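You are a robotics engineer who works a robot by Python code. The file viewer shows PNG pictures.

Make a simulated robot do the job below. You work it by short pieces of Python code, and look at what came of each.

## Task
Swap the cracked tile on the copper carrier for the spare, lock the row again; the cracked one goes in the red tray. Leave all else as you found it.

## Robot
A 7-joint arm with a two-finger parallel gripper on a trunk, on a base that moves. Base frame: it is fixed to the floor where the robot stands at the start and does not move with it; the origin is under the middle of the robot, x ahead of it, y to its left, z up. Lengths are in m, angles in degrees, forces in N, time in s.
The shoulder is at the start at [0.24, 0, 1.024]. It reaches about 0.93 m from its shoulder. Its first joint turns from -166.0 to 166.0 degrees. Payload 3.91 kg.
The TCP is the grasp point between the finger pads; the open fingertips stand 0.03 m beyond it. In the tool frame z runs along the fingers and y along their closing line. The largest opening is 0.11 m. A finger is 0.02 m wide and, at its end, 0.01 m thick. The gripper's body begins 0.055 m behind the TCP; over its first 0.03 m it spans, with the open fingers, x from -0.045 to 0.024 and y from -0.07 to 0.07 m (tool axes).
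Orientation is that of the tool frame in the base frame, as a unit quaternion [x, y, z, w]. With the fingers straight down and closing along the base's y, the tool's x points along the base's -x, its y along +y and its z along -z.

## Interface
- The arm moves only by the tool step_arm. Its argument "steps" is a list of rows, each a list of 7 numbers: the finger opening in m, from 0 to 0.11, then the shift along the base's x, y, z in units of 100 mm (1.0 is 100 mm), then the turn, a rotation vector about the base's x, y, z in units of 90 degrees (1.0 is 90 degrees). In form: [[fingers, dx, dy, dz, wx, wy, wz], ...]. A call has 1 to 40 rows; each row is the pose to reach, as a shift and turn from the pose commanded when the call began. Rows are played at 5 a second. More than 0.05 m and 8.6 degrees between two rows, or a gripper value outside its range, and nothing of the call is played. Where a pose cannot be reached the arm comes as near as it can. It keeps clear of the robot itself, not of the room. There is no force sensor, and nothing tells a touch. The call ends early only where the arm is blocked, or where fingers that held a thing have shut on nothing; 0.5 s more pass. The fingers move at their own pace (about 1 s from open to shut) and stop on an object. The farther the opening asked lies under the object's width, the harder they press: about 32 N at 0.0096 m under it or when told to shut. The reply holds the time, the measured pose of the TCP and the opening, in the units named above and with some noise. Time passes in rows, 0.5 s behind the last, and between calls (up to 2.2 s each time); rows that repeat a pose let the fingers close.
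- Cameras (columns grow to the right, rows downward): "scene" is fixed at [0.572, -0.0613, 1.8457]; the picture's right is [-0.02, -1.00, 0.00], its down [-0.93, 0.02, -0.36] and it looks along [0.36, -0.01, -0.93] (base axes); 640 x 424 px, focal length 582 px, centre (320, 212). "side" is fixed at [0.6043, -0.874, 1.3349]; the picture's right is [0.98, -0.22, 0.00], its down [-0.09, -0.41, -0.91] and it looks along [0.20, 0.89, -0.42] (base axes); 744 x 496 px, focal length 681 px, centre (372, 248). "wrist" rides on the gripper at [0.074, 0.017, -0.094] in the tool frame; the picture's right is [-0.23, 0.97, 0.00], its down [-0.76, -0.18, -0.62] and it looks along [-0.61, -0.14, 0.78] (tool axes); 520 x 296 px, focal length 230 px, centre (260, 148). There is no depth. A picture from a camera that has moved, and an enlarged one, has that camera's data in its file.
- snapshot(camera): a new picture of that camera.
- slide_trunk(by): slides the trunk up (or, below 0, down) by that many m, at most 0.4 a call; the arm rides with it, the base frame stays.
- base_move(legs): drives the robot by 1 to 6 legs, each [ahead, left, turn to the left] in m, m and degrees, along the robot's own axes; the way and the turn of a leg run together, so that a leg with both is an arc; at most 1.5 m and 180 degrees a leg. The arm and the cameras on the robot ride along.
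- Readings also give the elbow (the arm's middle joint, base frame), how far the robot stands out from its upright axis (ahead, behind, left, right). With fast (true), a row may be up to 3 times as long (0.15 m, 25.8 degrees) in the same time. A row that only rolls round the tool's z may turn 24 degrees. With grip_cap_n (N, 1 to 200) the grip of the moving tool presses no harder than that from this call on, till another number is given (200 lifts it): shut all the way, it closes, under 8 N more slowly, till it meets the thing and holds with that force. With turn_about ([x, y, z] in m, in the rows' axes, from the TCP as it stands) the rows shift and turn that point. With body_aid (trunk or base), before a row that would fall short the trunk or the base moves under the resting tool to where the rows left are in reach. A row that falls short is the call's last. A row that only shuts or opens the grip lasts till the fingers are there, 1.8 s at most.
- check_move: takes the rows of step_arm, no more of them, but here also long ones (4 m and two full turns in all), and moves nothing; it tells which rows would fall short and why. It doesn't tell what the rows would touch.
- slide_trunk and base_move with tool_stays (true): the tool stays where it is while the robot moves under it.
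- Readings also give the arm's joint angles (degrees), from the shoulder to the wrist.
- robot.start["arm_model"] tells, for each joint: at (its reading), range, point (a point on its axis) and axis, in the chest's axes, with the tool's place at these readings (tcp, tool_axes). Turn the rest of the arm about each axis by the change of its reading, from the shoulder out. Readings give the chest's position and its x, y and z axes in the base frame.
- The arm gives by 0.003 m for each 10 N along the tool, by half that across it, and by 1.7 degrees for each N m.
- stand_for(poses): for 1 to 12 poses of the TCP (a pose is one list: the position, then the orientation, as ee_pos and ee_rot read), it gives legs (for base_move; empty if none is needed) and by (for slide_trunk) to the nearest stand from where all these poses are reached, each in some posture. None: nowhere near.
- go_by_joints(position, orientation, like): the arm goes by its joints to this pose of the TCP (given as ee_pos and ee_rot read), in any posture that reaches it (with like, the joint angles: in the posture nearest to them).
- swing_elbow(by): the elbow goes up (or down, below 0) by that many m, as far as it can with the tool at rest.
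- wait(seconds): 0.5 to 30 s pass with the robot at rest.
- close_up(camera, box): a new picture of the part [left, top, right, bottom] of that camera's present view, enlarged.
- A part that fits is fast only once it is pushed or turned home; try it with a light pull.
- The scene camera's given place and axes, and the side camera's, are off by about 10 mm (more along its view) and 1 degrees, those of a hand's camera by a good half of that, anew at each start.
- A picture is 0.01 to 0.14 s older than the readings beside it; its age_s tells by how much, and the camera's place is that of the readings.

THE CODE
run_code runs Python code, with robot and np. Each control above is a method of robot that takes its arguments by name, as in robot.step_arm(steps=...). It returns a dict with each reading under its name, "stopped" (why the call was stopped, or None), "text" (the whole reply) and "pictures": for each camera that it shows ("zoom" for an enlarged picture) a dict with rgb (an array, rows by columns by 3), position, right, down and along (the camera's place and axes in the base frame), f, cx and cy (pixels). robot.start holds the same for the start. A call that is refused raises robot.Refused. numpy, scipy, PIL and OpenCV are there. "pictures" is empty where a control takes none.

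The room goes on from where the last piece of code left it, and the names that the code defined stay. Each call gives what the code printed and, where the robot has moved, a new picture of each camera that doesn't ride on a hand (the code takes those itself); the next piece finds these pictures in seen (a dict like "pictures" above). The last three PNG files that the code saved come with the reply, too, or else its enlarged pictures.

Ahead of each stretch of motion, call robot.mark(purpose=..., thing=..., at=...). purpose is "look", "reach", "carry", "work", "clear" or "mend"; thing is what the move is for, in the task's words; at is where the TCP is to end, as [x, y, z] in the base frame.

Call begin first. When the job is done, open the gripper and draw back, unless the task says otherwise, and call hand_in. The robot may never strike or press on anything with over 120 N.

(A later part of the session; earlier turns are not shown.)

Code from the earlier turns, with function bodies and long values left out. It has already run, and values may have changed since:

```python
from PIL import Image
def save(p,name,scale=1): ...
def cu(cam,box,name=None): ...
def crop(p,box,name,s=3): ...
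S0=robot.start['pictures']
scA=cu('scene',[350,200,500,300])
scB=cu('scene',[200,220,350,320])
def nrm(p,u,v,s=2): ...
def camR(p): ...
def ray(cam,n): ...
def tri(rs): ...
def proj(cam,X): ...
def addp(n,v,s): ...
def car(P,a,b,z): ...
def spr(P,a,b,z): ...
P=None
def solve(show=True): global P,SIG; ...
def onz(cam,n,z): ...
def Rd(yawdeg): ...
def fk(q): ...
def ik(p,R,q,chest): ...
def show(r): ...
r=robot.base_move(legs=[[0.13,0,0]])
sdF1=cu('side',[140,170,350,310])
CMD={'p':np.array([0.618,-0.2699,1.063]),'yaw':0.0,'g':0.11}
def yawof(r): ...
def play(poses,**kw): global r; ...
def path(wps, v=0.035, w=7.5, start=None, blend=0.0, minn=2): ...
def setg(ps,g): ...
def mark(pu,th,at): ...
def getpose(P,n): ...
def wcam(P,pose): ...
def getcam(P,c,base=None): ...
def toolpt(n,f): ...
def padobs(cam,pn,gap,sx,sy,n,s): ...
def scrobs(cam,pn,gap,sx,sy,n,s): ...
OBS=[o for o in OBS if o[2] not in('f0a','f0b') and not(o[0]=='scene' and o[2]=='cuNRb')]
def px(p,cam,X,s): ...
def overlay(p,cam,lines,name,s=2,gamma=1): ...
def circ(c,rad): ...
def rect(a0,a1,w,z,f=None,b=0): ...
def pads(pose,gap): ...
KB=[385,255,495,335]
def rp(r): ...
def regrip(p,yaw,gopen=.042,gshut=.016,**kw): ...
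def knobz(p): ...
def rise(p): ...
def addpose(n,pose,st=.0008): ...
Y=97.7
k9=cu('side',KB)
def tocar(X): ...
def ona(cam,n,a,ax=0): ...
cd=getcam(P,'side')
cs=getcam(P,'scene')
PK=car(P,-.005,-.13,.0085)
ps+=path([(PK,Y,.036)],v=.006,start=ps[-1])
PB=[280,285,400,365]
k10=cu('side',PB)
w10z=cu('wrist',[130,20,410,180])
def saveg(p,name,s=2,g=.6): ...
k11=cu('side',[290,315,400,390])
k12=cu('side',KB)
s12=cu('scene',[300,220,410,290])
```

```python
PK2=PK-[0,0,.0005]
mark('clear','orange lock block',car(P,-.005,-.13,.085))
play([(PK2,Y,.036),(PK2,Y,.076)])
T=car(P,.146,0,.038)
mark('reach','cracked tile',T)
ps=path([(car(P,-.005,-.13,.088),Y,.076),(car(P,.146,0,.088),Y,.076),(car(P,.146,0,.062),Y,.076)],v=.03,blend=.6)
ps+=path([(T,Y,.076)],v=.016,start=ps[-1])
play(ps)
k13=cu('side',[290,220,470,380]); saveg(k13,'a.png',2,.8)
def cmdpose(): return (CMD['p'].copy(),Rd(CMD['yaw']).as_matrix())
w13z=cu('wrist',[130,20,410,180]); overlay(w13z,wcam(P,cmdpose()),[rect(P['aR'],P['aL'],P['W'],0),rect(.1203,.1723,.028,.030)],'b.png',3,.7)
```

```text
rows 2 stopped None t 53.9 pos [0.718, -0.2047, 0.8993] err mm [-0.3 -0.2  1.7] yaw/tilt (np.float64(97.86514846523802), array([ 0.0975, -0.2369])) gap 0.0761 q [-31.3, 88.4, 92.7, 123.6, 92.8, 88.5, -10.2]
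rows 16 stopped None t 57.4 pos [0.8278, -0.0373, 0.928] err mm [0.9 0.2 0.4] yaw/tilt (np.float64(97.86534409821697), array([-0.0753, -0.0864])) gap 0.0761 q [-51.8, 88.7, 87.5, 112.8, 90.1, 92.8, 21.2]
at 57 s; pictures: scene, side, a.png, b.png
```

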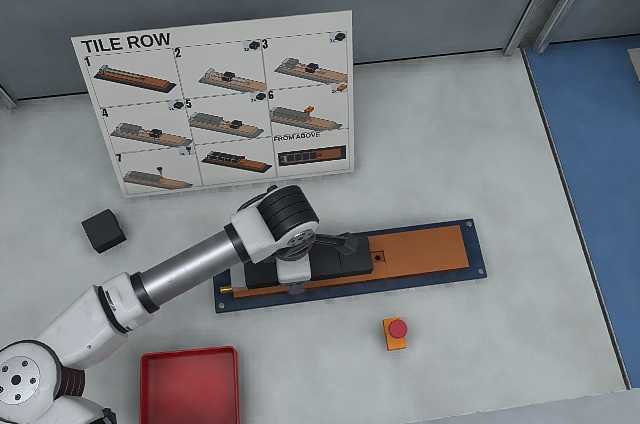

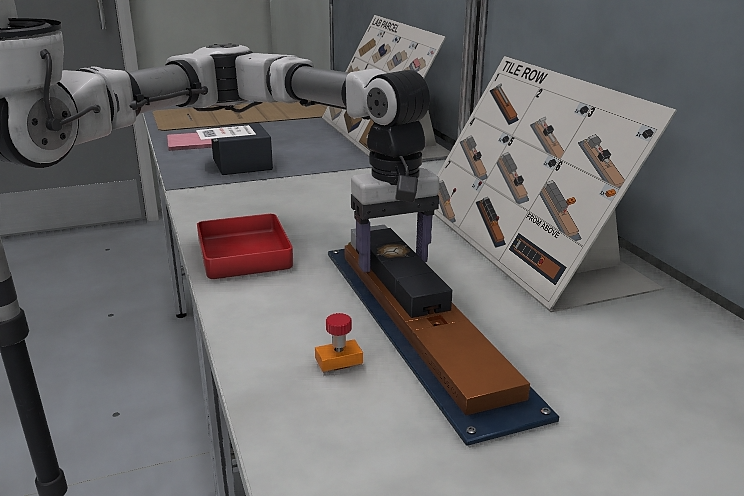

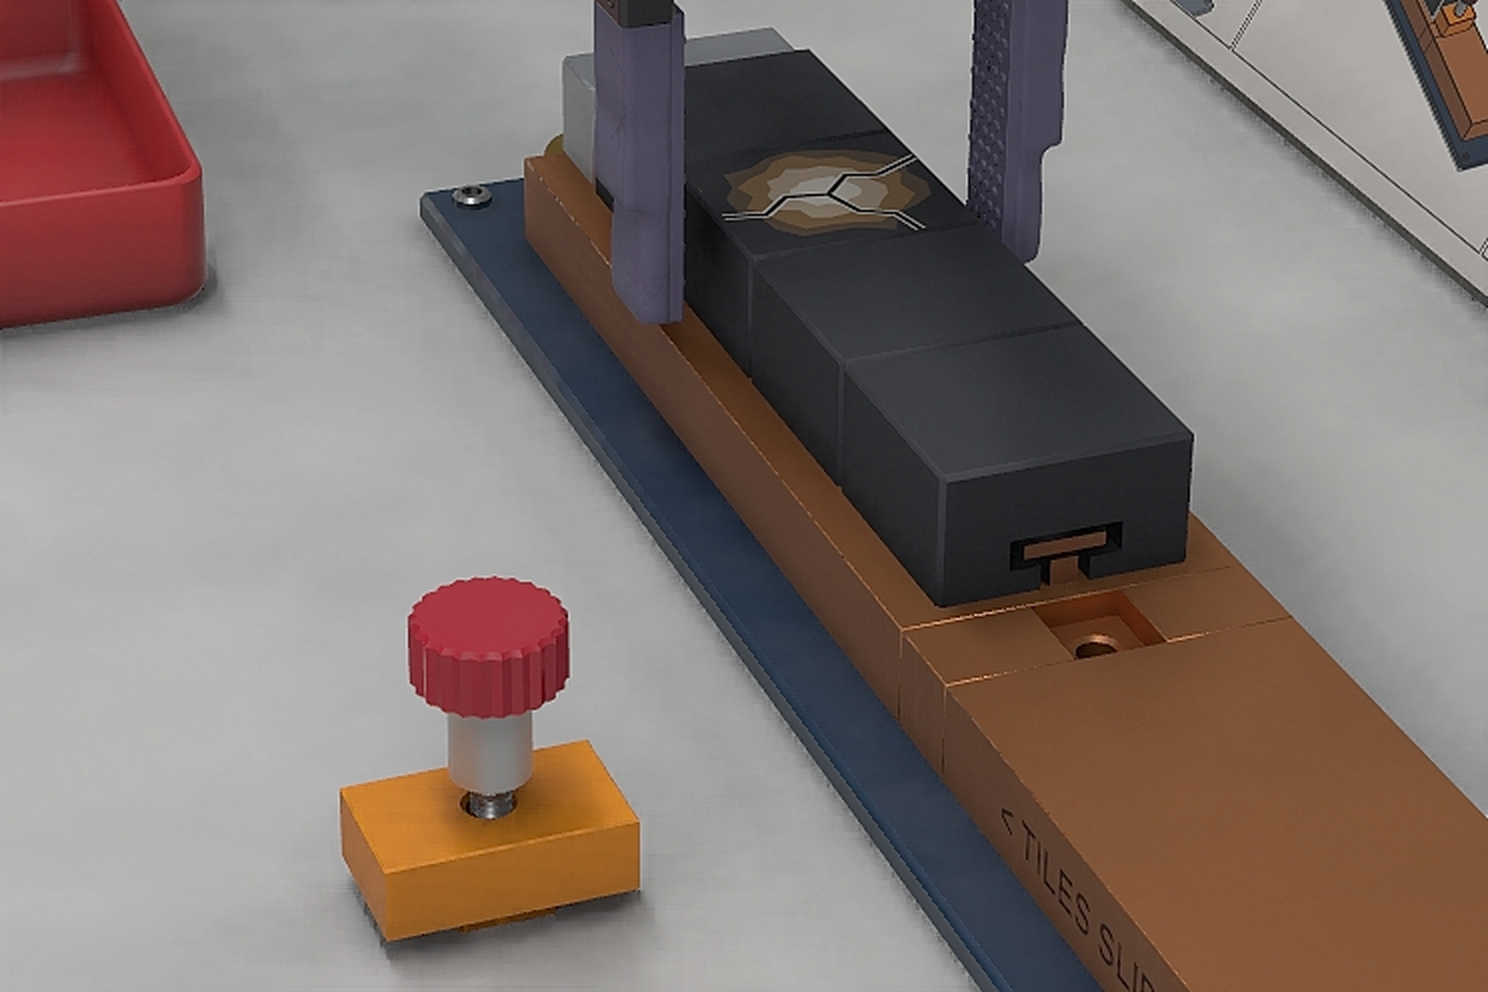

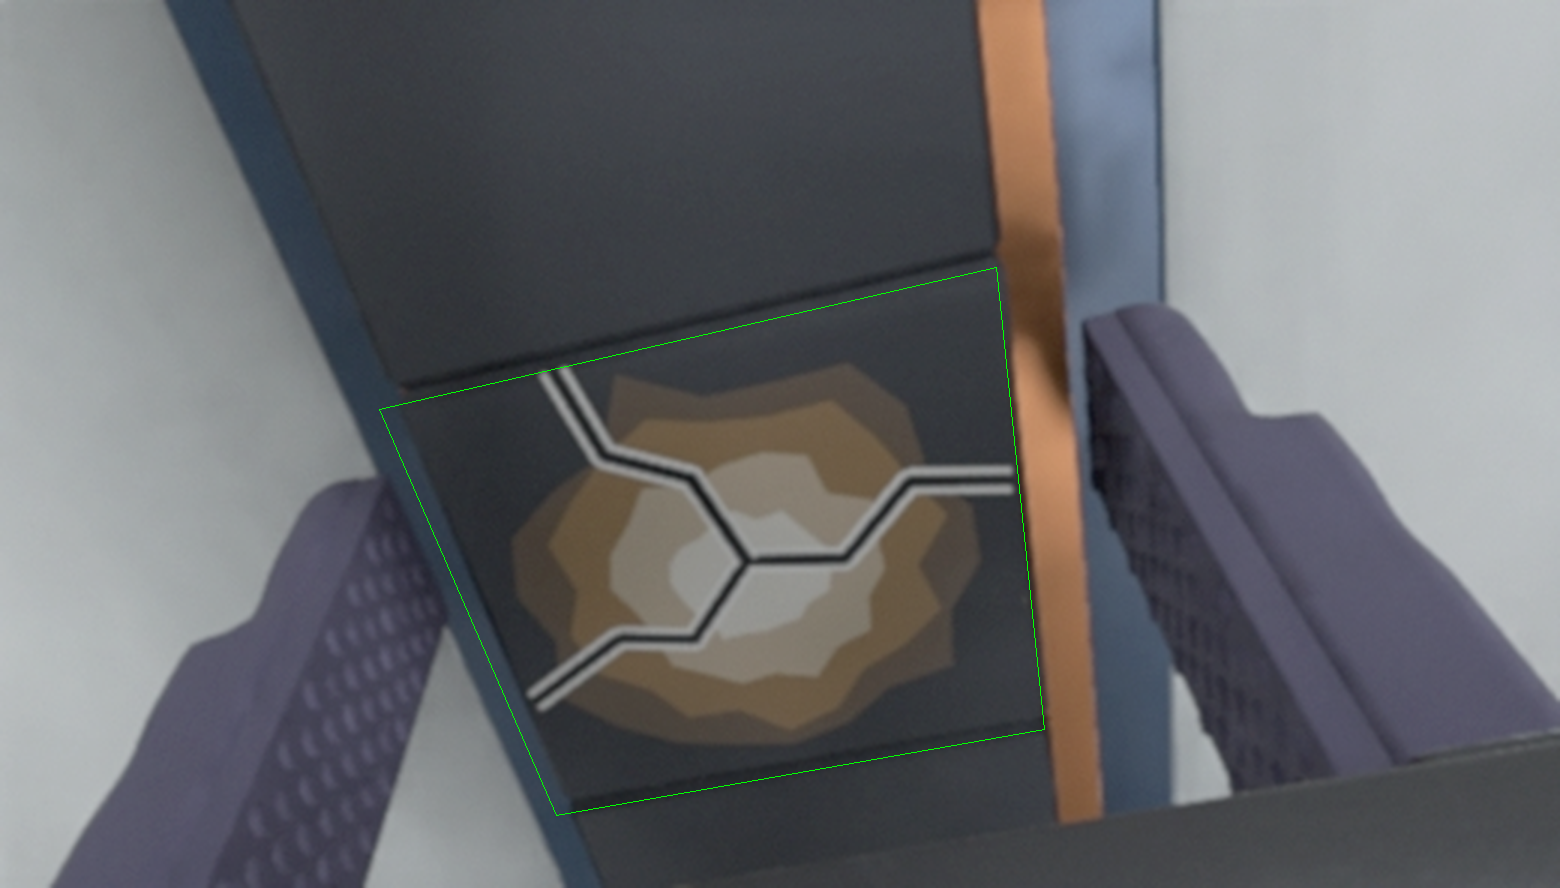

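```python
addpose('p13',rp(r))
for k,uv in {'crack':(748,561),'crackN':(1013,480),'crackF':(534,703)}.items(): OBS.append(('wrist','p13',k,nrm(w13z,*uv,3),.002))
padobs('side','p13',.076,1,1,nrm(k13,682,321),.0005)
solve(False); print(np.degrees(P['yaw']),P['x0'],P['y0'],P['z0'],tocar(getpose(P,'p13')[0]),tocar(CMD['p']))
off=getpose(P,'p13')[0]-CMD['p']; print(off)
CMD['p']=CMD['p']+np.array([.0008,0,0]); Y=90+np.degrees(P['yaw'])-0.1
T=car(P,.146,0,.038); T2=car(P,-.019,0,.0382)
mark('work','slide the cracked tile and the two tiles before it off the rail',T2)
play([(T,Y,.076),(T,Y,.042)]+path([(T2,Y,.042)],v=.011,start=(T,Y,.042)))
k14=cu('side',[370,240,570,420]); saveg(k14,'a.png',2,.7)
w14z=cu('wrist',[130,0,410,180]); overlay(w14z,wcam(P,cmdpose()),[rect(-.1,.05,P['W'],0)],'b.png',2,.7)
s14=cu('scene',[340,205,490,300]); saveg(s14,'c.png')
```

```text
rms 0.5173279071634882
  big wrist knob [0.4558 2.2772]
  big side p8pad-1-1 [ 0.0231 -2.0508]
7.690013912166868 0.8464308498101113 -0.18224301717870875 0.8895949855825498 [0.1464 0.0011 0.0385] [0.146 0.    0.038]
[0.001  0.0005 0.0005]
rows 19 stopped None t 62.0 pos [0.8495, -0.2005, 0.9285] err mm [0.5 0.6 0.7] yaw/tilt (np.float64(97.86534409821697), array([-0.0753, -0.0864])) gap 0.0553 q [-27.2, 88.9, 87.8, 99.9, 90.6, 92.3, 9.5]
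at 62 s; pictures: scene, side, a.png, b.png, c.png
```

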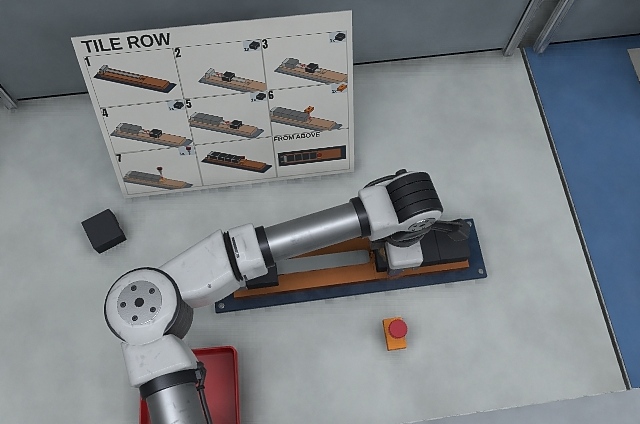

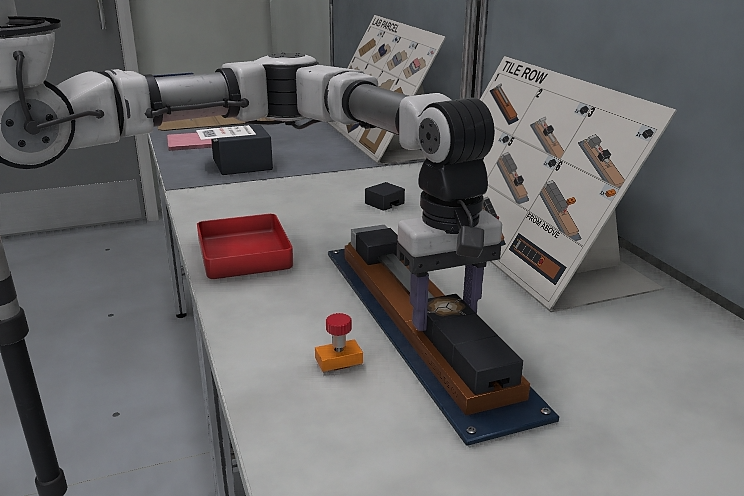

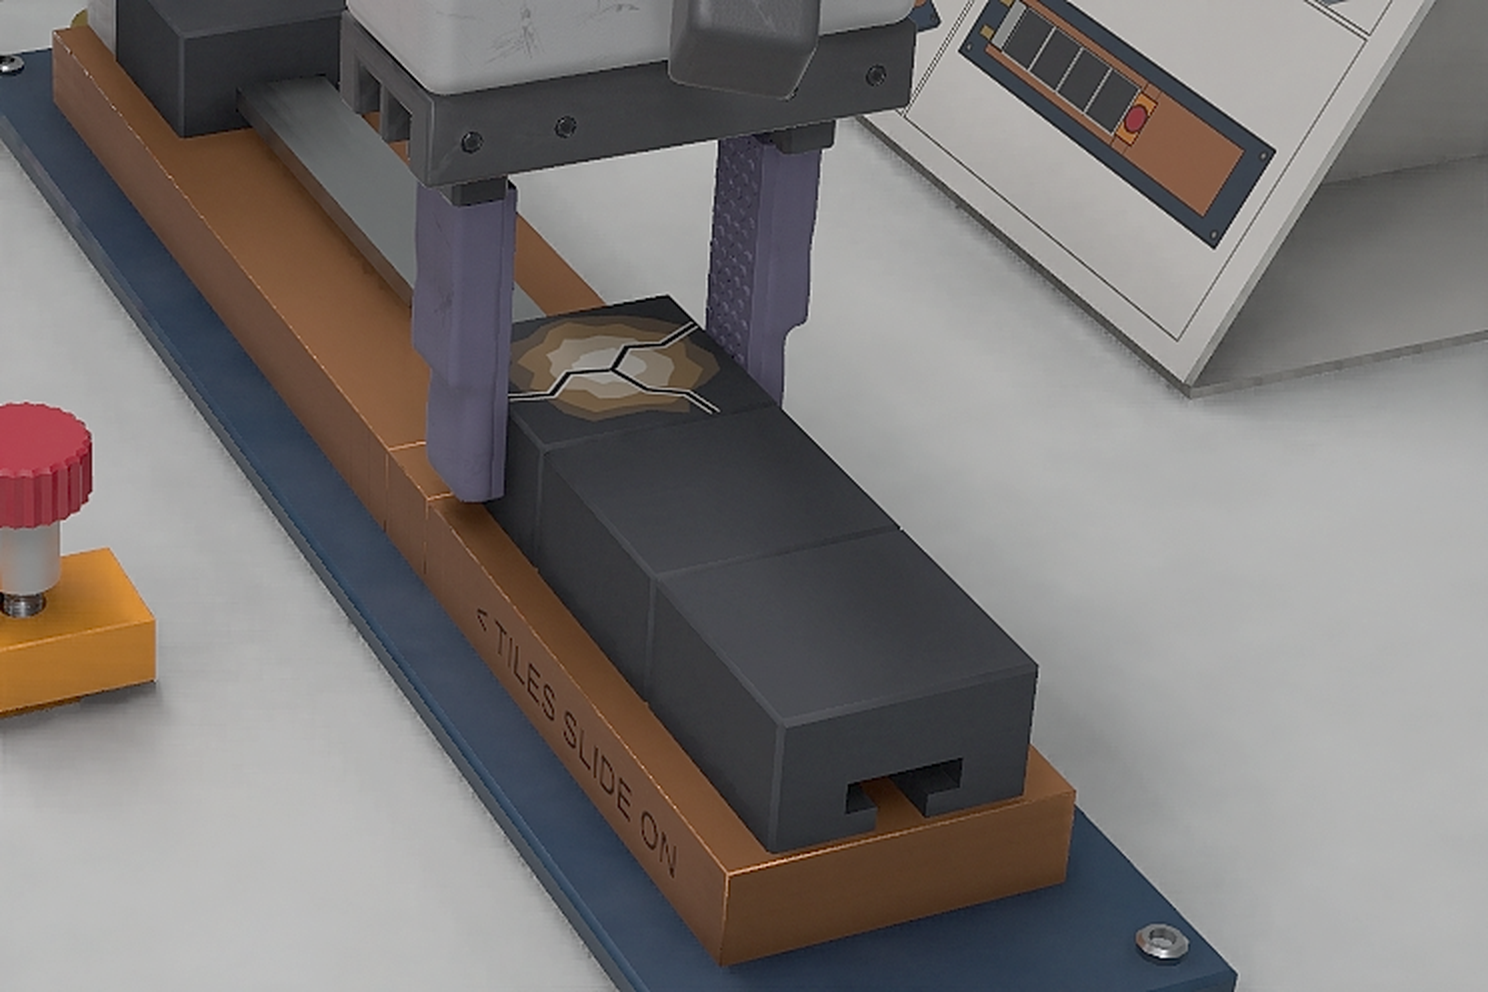

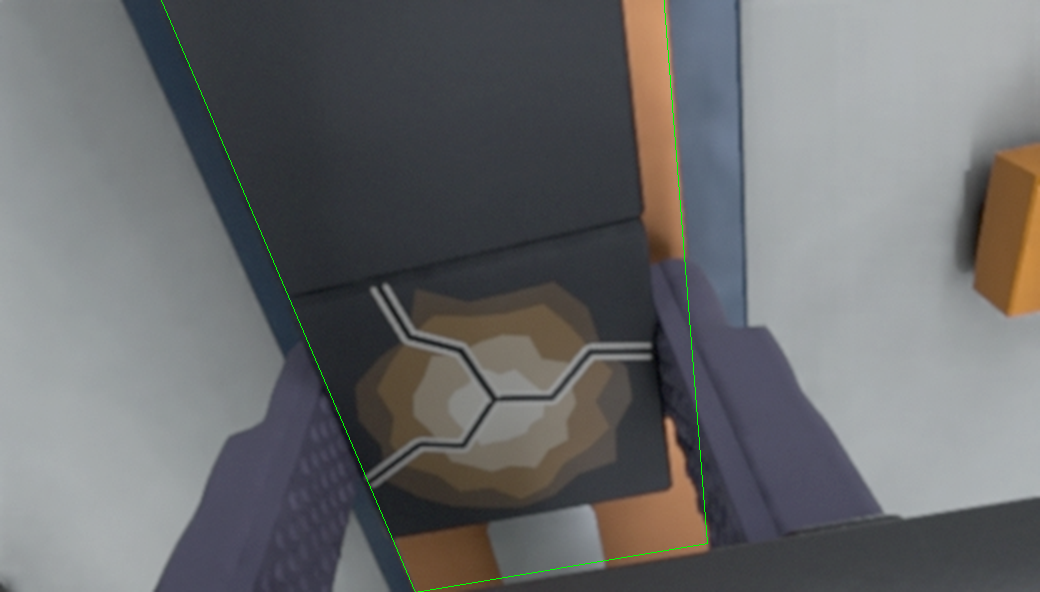

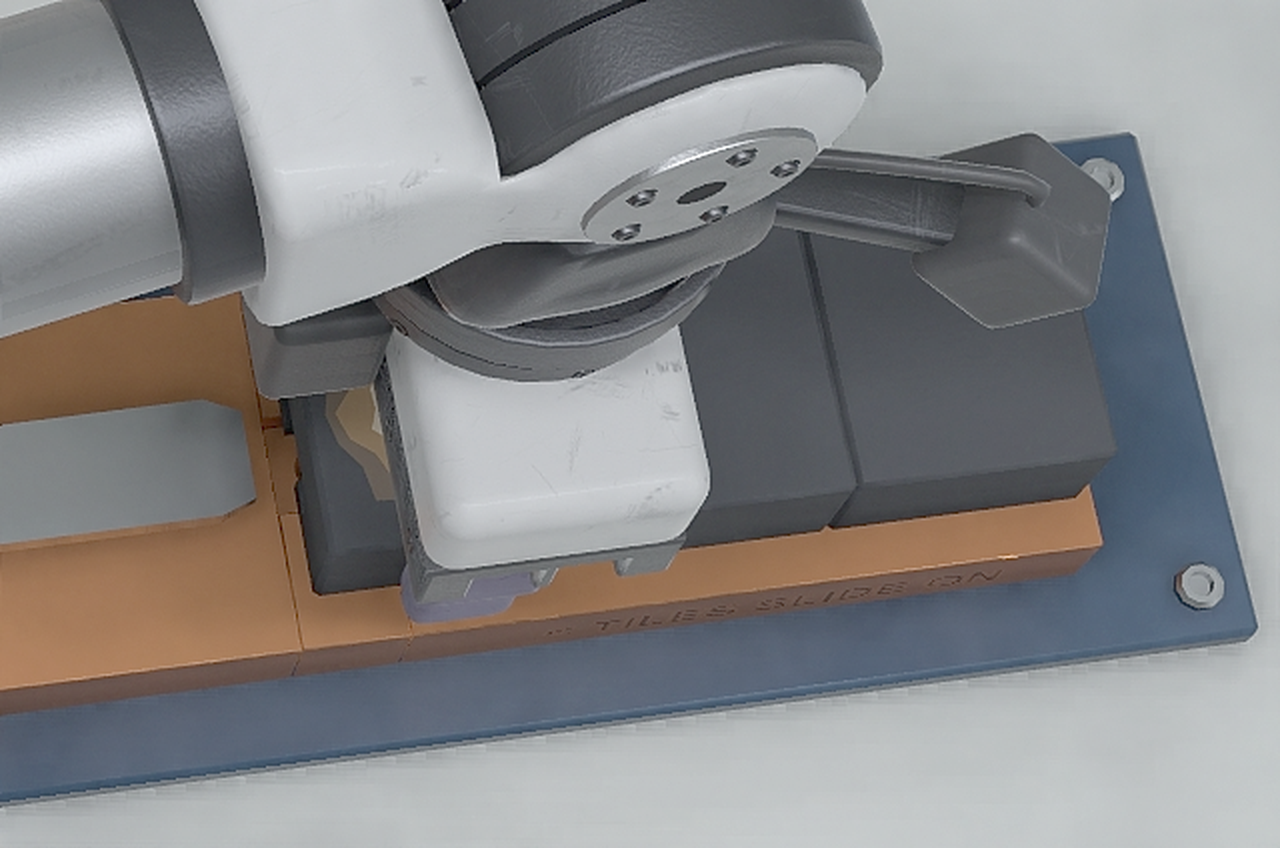

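```python
cs,cd=getcam(P,'scene'),getcam(P,'side'); zt=P['z0']+P['zt']
c1=tri([ray(cs,nrm(S0['scene'],141,353,1)),ray(cd,nrm(sdF1,958,305))])[0]; c2=tri([ray(cs,nrm(S0['scene'],238,345,1)),ray(cd,nrm(sdF1,1090,560))])[0]
c3=onz(cd,nrm(sdF1,398,368),(c1[2]+c2[2])/2); c4=onz(cd,nrm(sdF1,458,640),(c1[2]+c2[2])/2)
print(c1,c2,c3,c4,zt); TC=(c1+c2+c3+c4)/4; print(TC, np.degrees(np.arctan2(*(c2-c4)[1::-1])))
TR=np.array([TC[0]+.004,TC[1],zt+.003+.038+.0005])
ps=path([(car(P,-.015,0,.041),Y,.042),(car(P,-.015,0,.082),Y,.042),(np.r_[TR[:2],P['z0']+.075],Y-2,.042),(TR+[0,0,.012],Y-2,.042)],v=.03,blend=.5)
pa=path([(car(P,-.015,0,.042),Y,.042)],v=.01,minn=1)[-1:]
ps=pa+path([(car(P,-.015,0,.085),Y,.042),(np.r_[TR[:2],P['z0']+.075],Y-2,.042),(TR+[0,0,.010],Y-2,.042)],v=.03,blend=.5,start=pa[-1])
ps+=[(TR+[0,0,.004],Y-2,.042),(TR,Y-2,.042)]
def rowsof(poses): return [[float(g)]+[float(v) for v in (np.asarray(p)-CMD['p'])*10]+[0,0,float((y-CMD['yaw'])/90)] for p,y,g in poses]
print(robot.check_move(steps=rowsof(ps))['text'])
for p in ps: print(tocar(p[0]))
```

```text
[0.6846 0.2009 0.8945] [0.6972 0.048  0.8963] [0.5548 0.1867 0.8954] [0.5676 0.0387 0.8954] 0.8595854373918527
[0.6261 0.1186 0.8954] 4.10830453060688
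every row is in reach
[-0.015  0.     0.042]
[-0.015   0.      0.0517]
[-0.0136 -0.0007  0.0768]
[ 0.0051 -0.0102  0.0844]
[ 0.031  -0.0234  0.0837]
[ 0.057  -0.0366  0.0829]
[ 0.0829 -0.0498  0.0821]
[ 0.1088 -0.063   0.0814]
[ 0.1348 -0.0763  0.0806]
[ 0.1607 -0.0895  0.0799]
[ 0.1867 -0.1027  0.0791]
[ 0.2126 -0.1159  0.0783]
[ 0.2386 -0.1291  0.0776]
[ 0.2645 -0.1423  0.0768]
[ 0.2904 -0.1555  0.0761]
[ 0.3161 -0.1686  0.075 ]
[ 0.3271 -0.1742  0.0579]
[ 0.3271 -0.1742  0.0312]
[ 0.3271 -0.1742  0.0215]
[ 0.3271 -0.1742  0.0155]
[ 0.3271 -0.1742  0.0115]
at 62 s; pictures: scene, side
```

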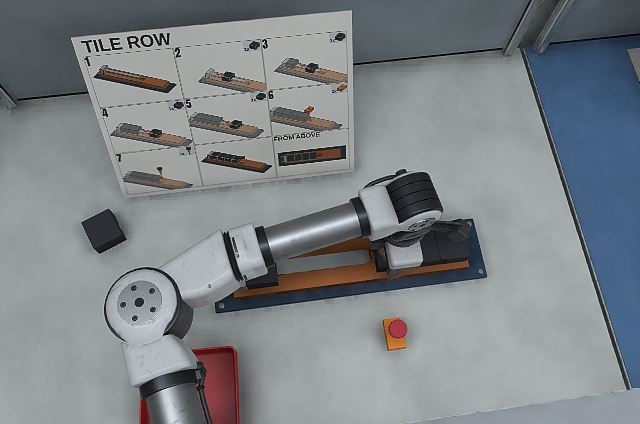

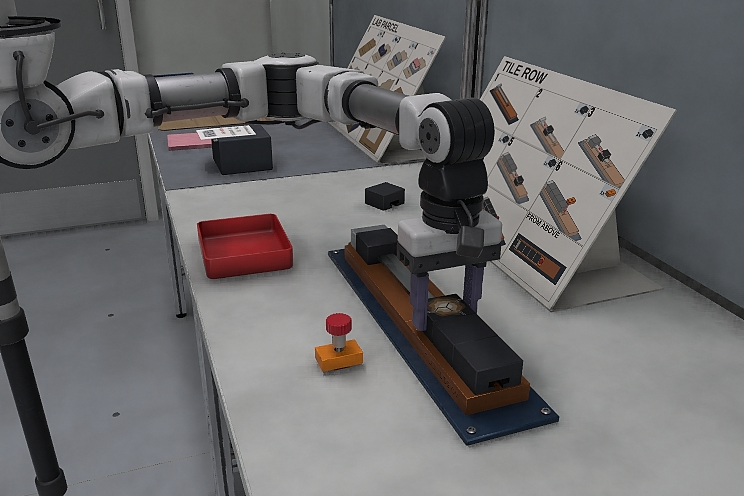

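```python
mark('carry','cracked tile into the red tray',TR)
play(ps)
k15=cu('side',[175,190,325,290]); saveg(k15,'a.png',2,.7)
w15=robot.snapshot(camera='wrist')['pictures']['wrist']; save(w15,'b.png',2); print(r['elbow'])
```

```text
rows 21 stopped None t 66.7 pos [0.6294, 0.1176, 0.9028] err mm [-0.7 -1.   1.7] yaw/tilt (np.float64(95.83812750588572), array([-0.1619, -0.0083])) gap 0.0553 q [-97.4, 84.4, 92.7, 144.9, 95.3, 93.0, 36.8]
[0.3636, 0.3611, 1.0924]
at 67 s; pictures: scene, side, a.png, b.png
```

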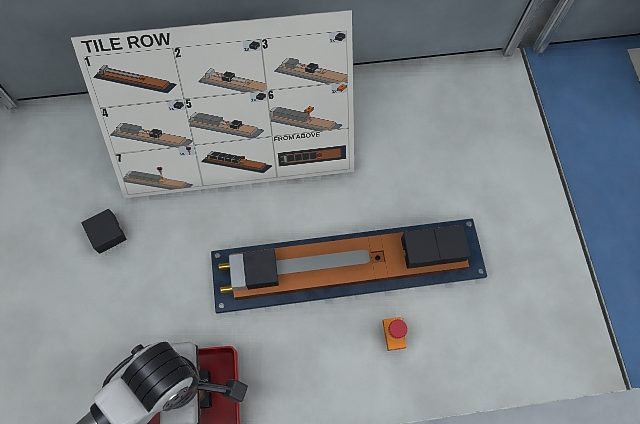

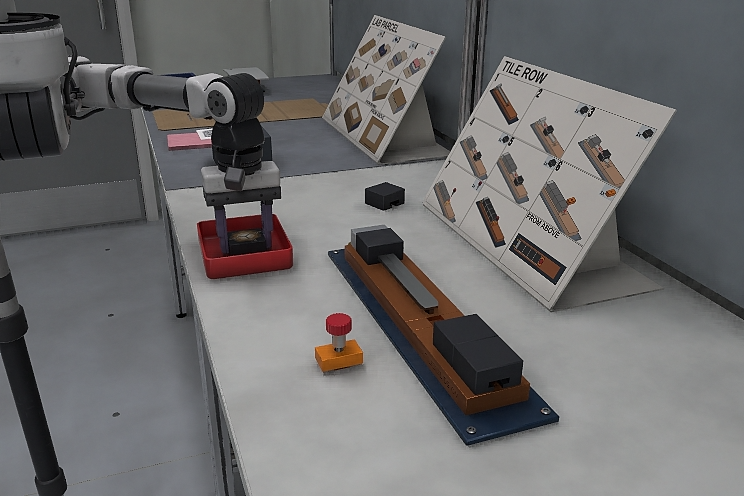

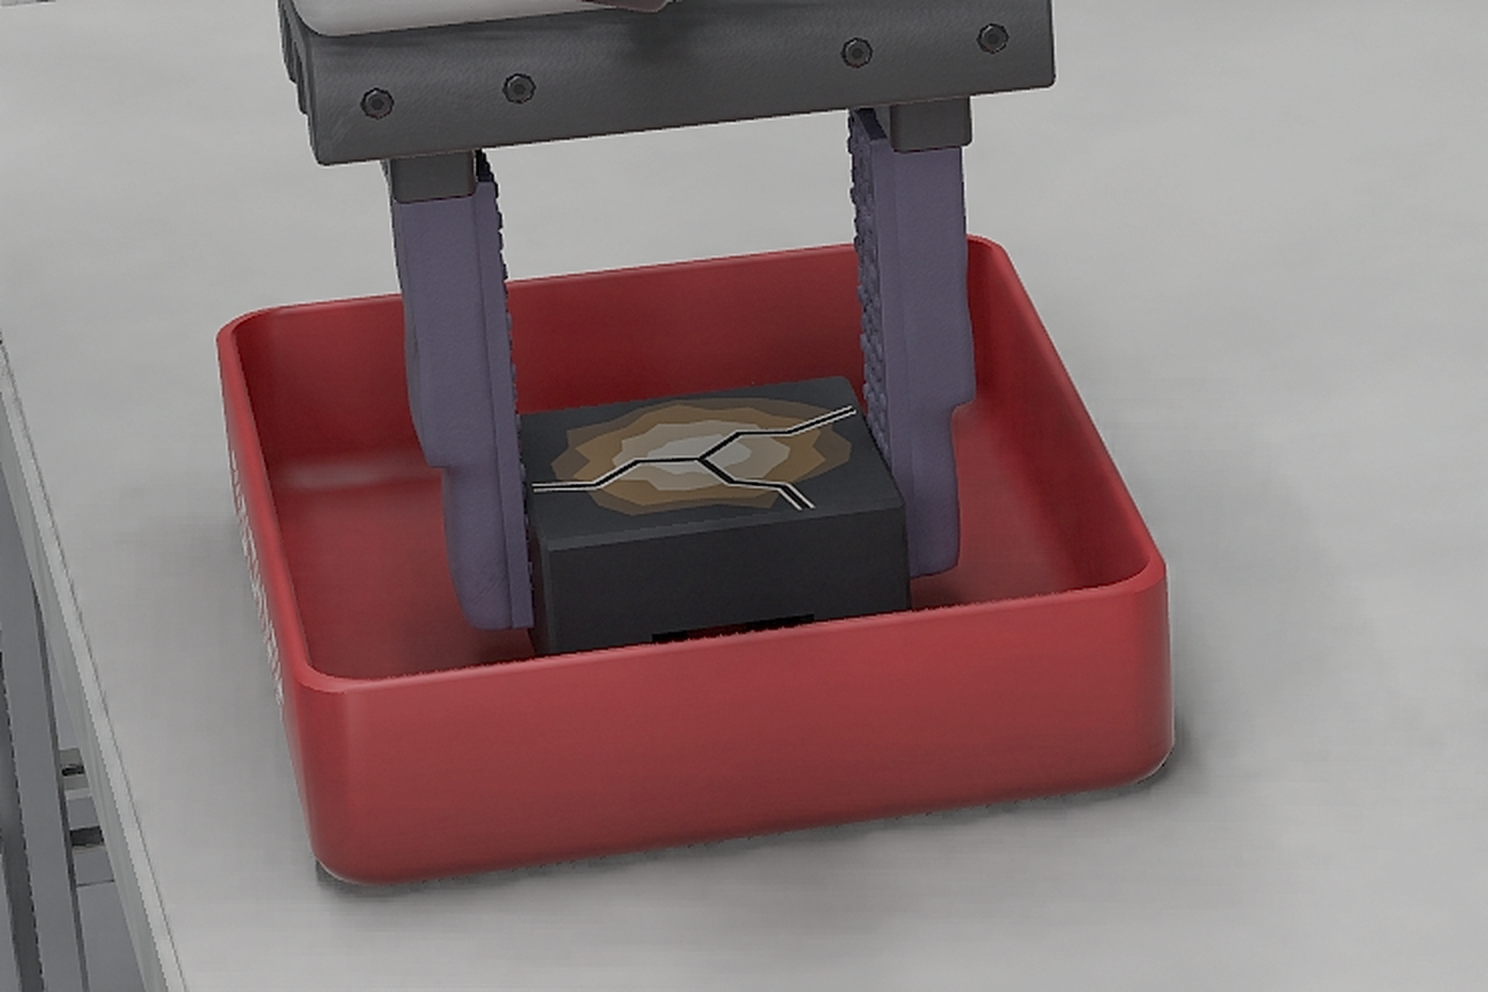

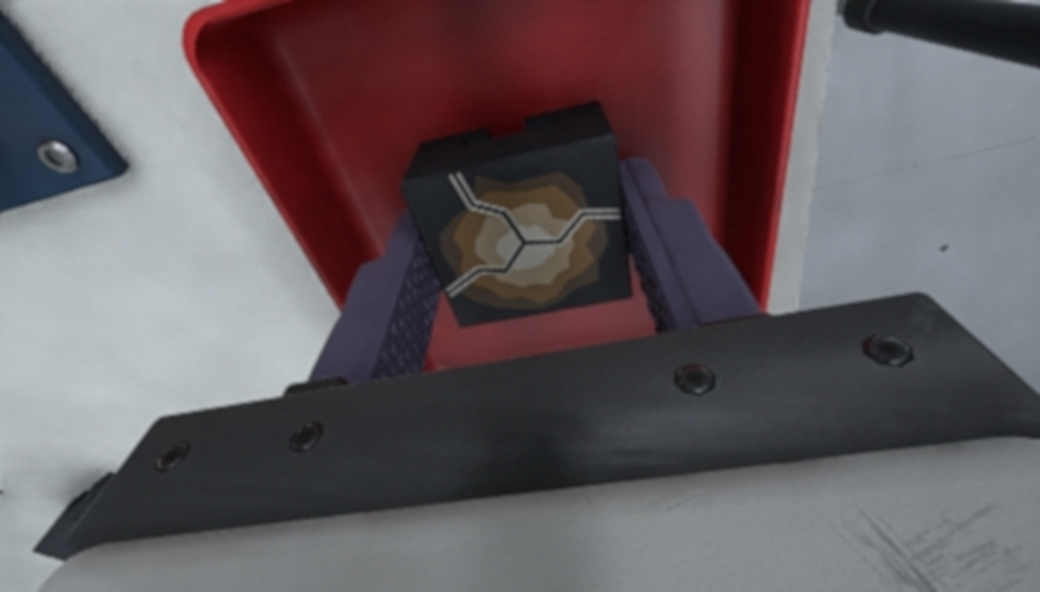

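```python
s15=cu('scene',[340,205,490,300]); saveg(s15,'c.png')
TR2=TR-[0,0,.0015]
mark('clear','cracked tile in the red tray',TR+[0,0,.055])
play([(TR2,Y-2,.042),(TR2,Y-2,.074)])
YS=90+np.degrees(P['syaw'])
mark('reach','spare tile',spr(P,0,0,.038))
ps=path([(TR+[0,0,.06],Y-2,.074),(spr(P,0,0,.105),YS,.078),(spr(P,0,0,.07),YS,.078)],v=.033,blend=.6)
ps=ps[:4]+setg(ps[4:],.078)
play(ps)
pose16=rp(r)
w16z=cu('wrist',[130,0,410,160]); overlay(w16z,wcam(P,cmdpose()),[rect(-.026,.026,.028,.030,spr)],'b.png',3,.7)
k16=cu('side',[320,130,455,220]); saveg(k16,'a.png',2,.7)
```

```text
rows 2 stopped None t 67.6 pos [0.6307, 0.1183, 0.9012] err mm [ 0.6 -0.3  1.6] yaw/tilt (np.float64(95.83812750588572), array([-0.1619, -0.0083])) gap 0.0736 q [-97.5, 84.3, 93.1, 144.8, 95.6, 92.8, 36.9]
rows 15 stopped None t 71.1 pos [0.8954, 0.2922, 0.9304] err mm [-0.5  0.3  0.8] yaw/tilt (np.float64(120.51029561606647), array([-0.0427,  0.1564])) gap 0.0775 q [-68.8, 88.8, 87.1, 79.3, 91.7, 92.7, 49.1]
at 71 s; pictures: scene, side, c.png, b.png, a.png
```

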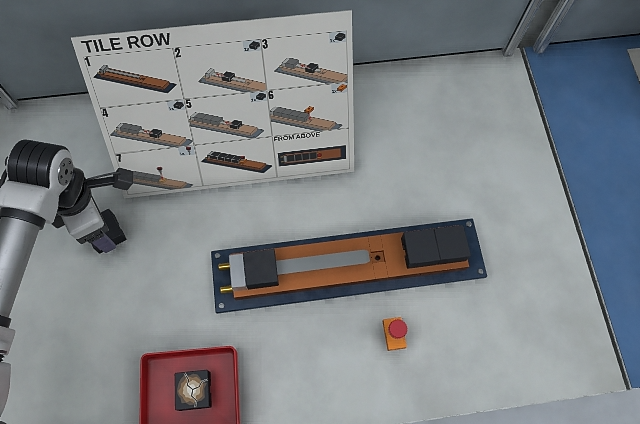

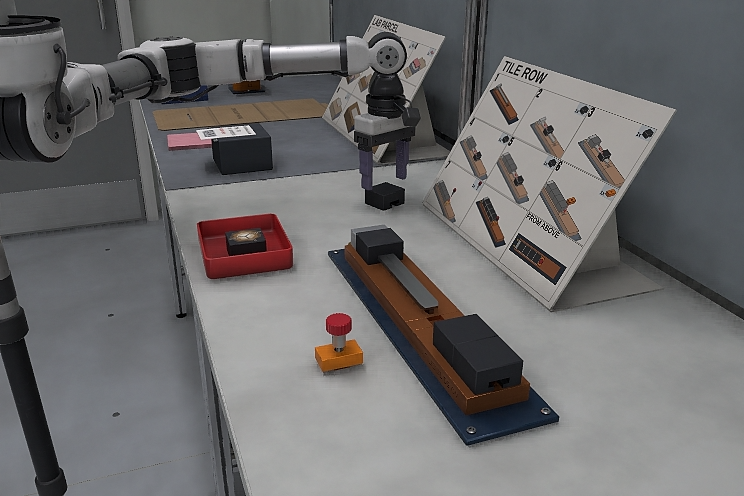

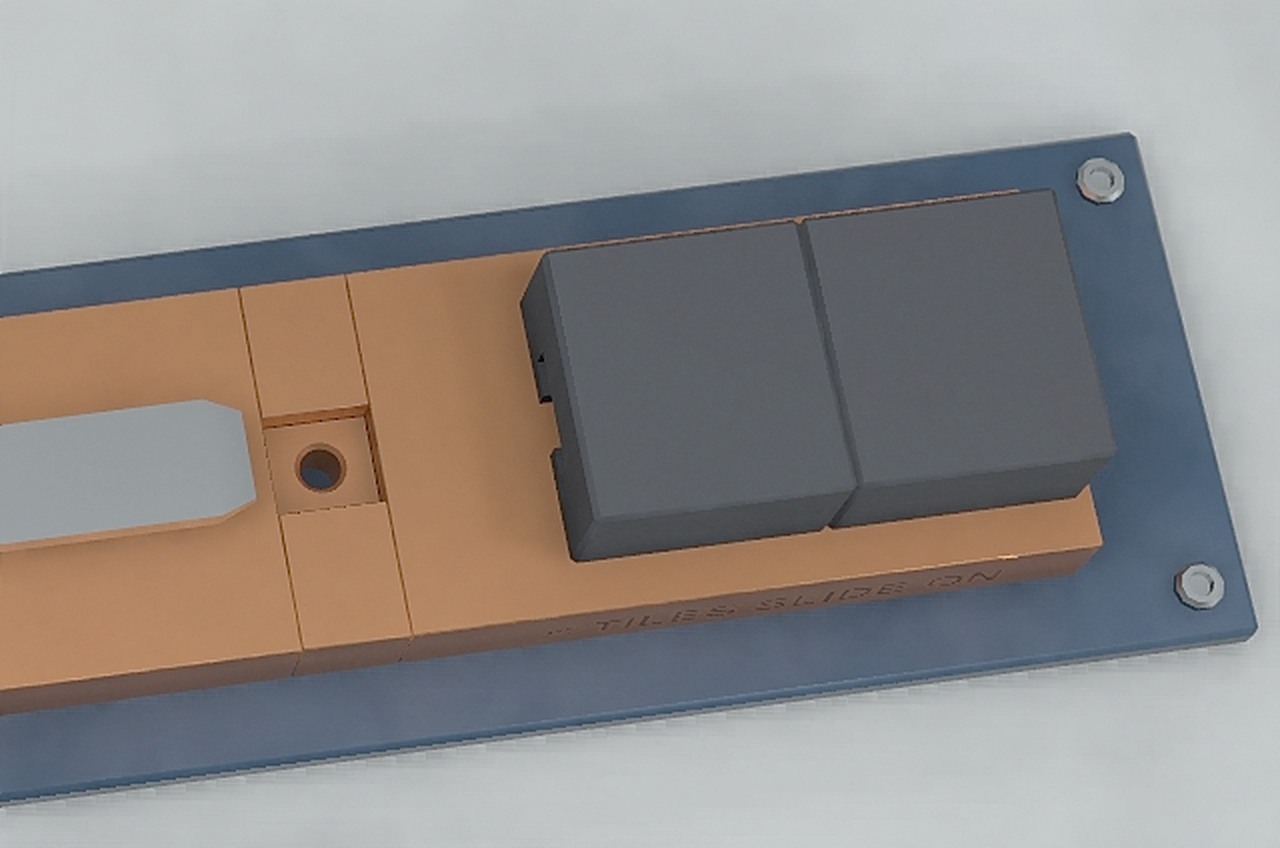

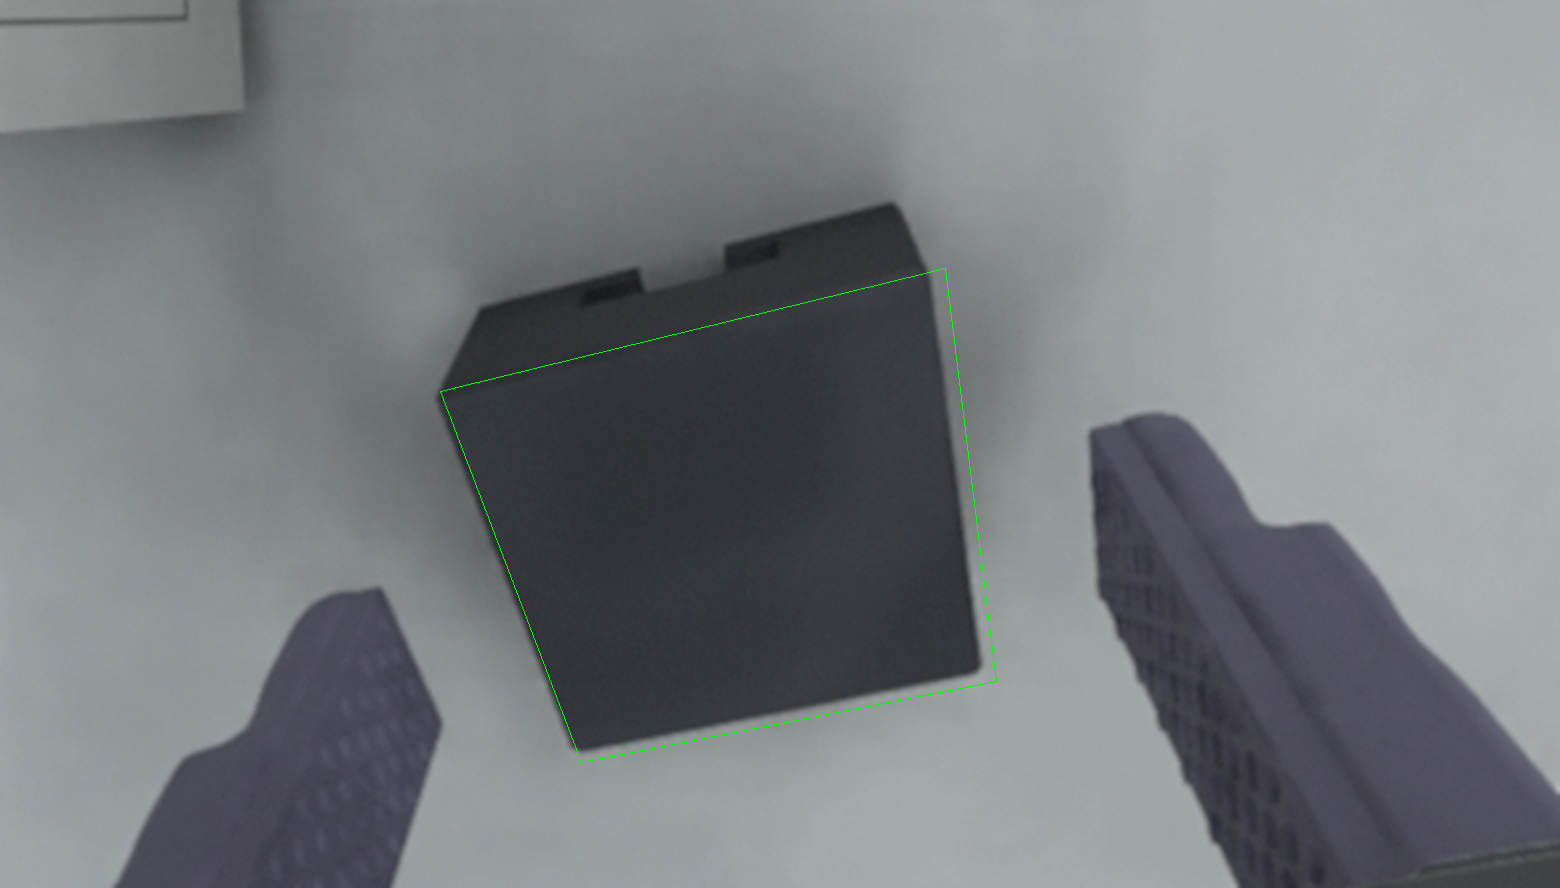

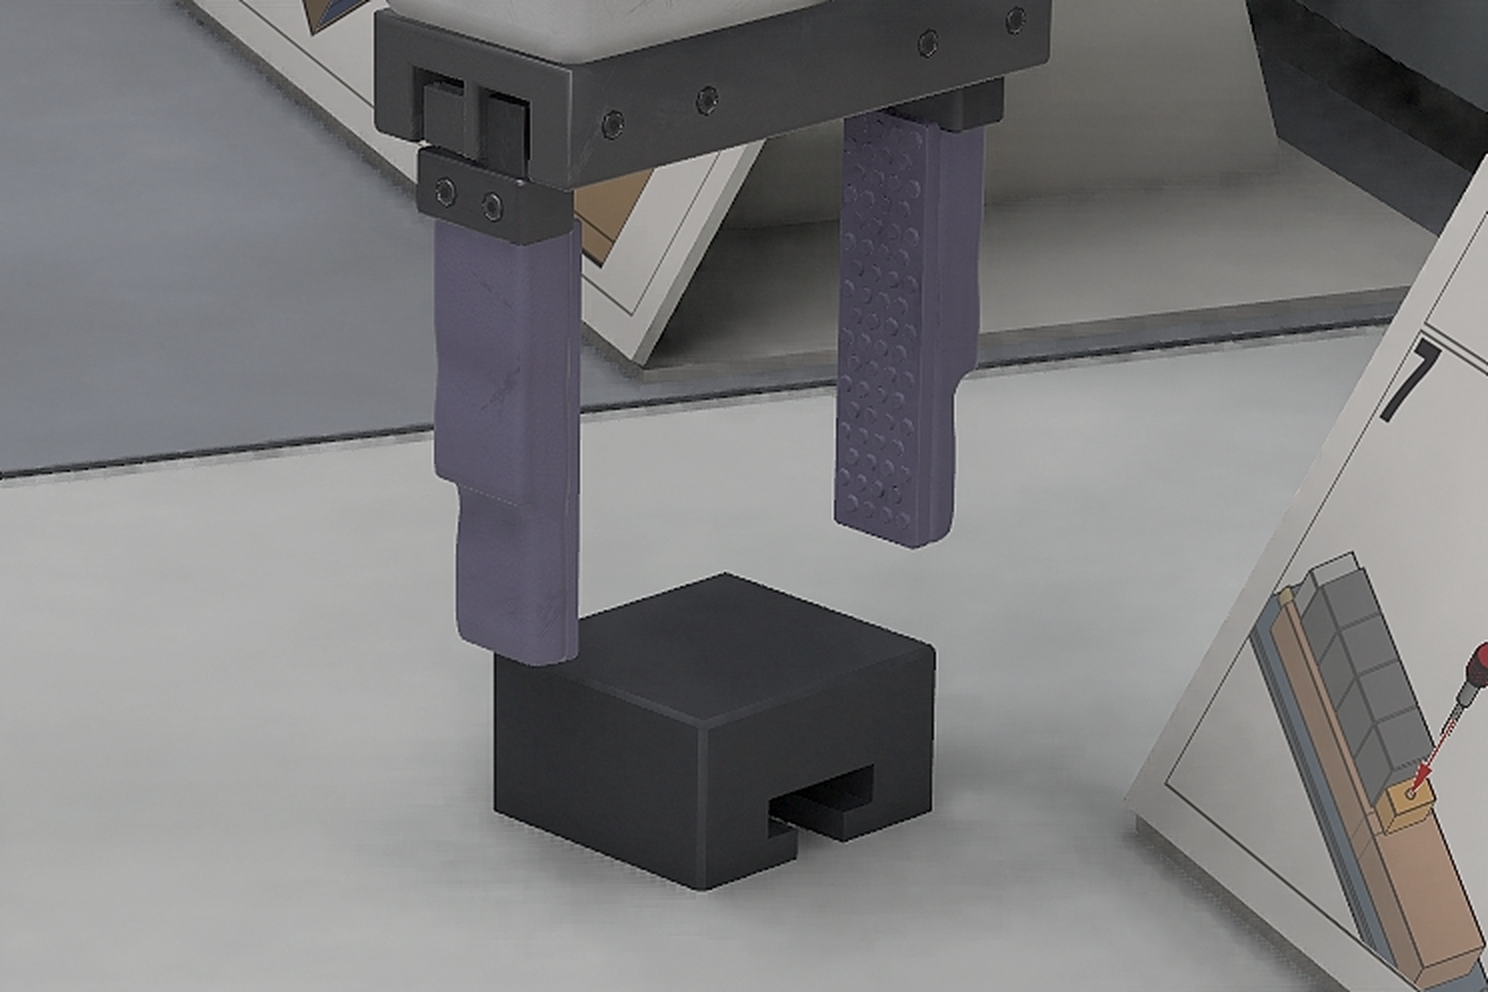

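```python
for nm,uv,z in (('t3 FL',(546,253),.03),('t3 NL',(593,519),.03),('t3 NLb',(572,562),0),('t34 F',(800,221),.03),('t34 N',(858,486),.03),('t4 FR',(1055,190),.03),('t4 NR',(1116,453),.03),('rail',(242,411),.010),('rail',(256,499),.010)):
    print(nm,ona(cs,nrm(s15,*uv),z,2))
SG=spr(P,-.0004,.001,.0378)
mark('reach','spare tile',SG)
play(path([(SG,YS,.078)],v=.018)+[(SG,YS,.042)])
w17z=cu('wrist',[130,20,410,180])
assert 0.052<r['finger_gap']<0.058
H=car(P,-.014,0,.073)
mark('carry','spare tile to the rail end',car(P,-.014,0,.038))
up=SG.copy(); up[2]=P['z0']+.06
play(path([(up,YS,.042),(car(P,.36,.085,.088),YS-5,.042),(car(P,-.014,0,.088),Y,.042),(H,Y,.042)],v=.033,blend=.6))
w18z=cu('wrist',[130,20,410,180]); 
overlay(w18z,wcam(P,cmdpose()),[rect(-.1,.05,P['W'],0),rect(-.04,.012,.028,.065),rect(.016,.1,.0115,.01)],'b.png',3,.6)
k18=cu('side',[385,245,525,355]); overlay(k18,cd,[rect(-.04,.012,.028,.065),rect(-.04,.012,.028,.035)],'a.png',2,.6)
s18=cu('scene',[340,215,450,290]); overlay(s18,cs,[rect(-.04,.012,.028,.065),rect(-.04,.012,.028,.035)],'c.png',2,.6)
```

```text
t3 FL [-0.0458  0.0275  0.03  ]
t3 NL [-0.0445 -0.027   0.03  ]
t3 NLb [-0.0452 -0.0274  0.    ]
t34 F [-0.0969  0.0275  0.03  ]
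t34 N [-0.0968 -0.0273  0.03  ]
t4 FR [-0.1485  0.0272  0.03  ]
t4 NR [-0.1481 -0.0274  0.03  ]
rail [0.0161 0.0091 0.01  ]
rail [ 0.0164 -0.0091  0.01  ]
rows 5 stopped None t 73.1 pos [0.8989, 0.2931, 0.8988] err mm [1.9 1.  1.4] yaw/tilt (np.float64(120.41082357242999), array([-0.0425,  0.1563])) gap 0.0557 q [-68.5, 86.6, 89.2, 78.8, 93.6, 90.1, 49.3]
rows 19 stopped None t 77.3 pos [0.8478, -0.1961, 0.961] err mm [-0.5  0.  -1.6] yaw/tilt (np.float64(97.70355298218229), array([-0.0863,  0.0754])) gap 0.0557 q [-27.7, 92.7, 86.2, 100.2, 86.7, 93.4, 9.8]
at 77 s; pictures: scene, side, b.png, a.png, c.png
```

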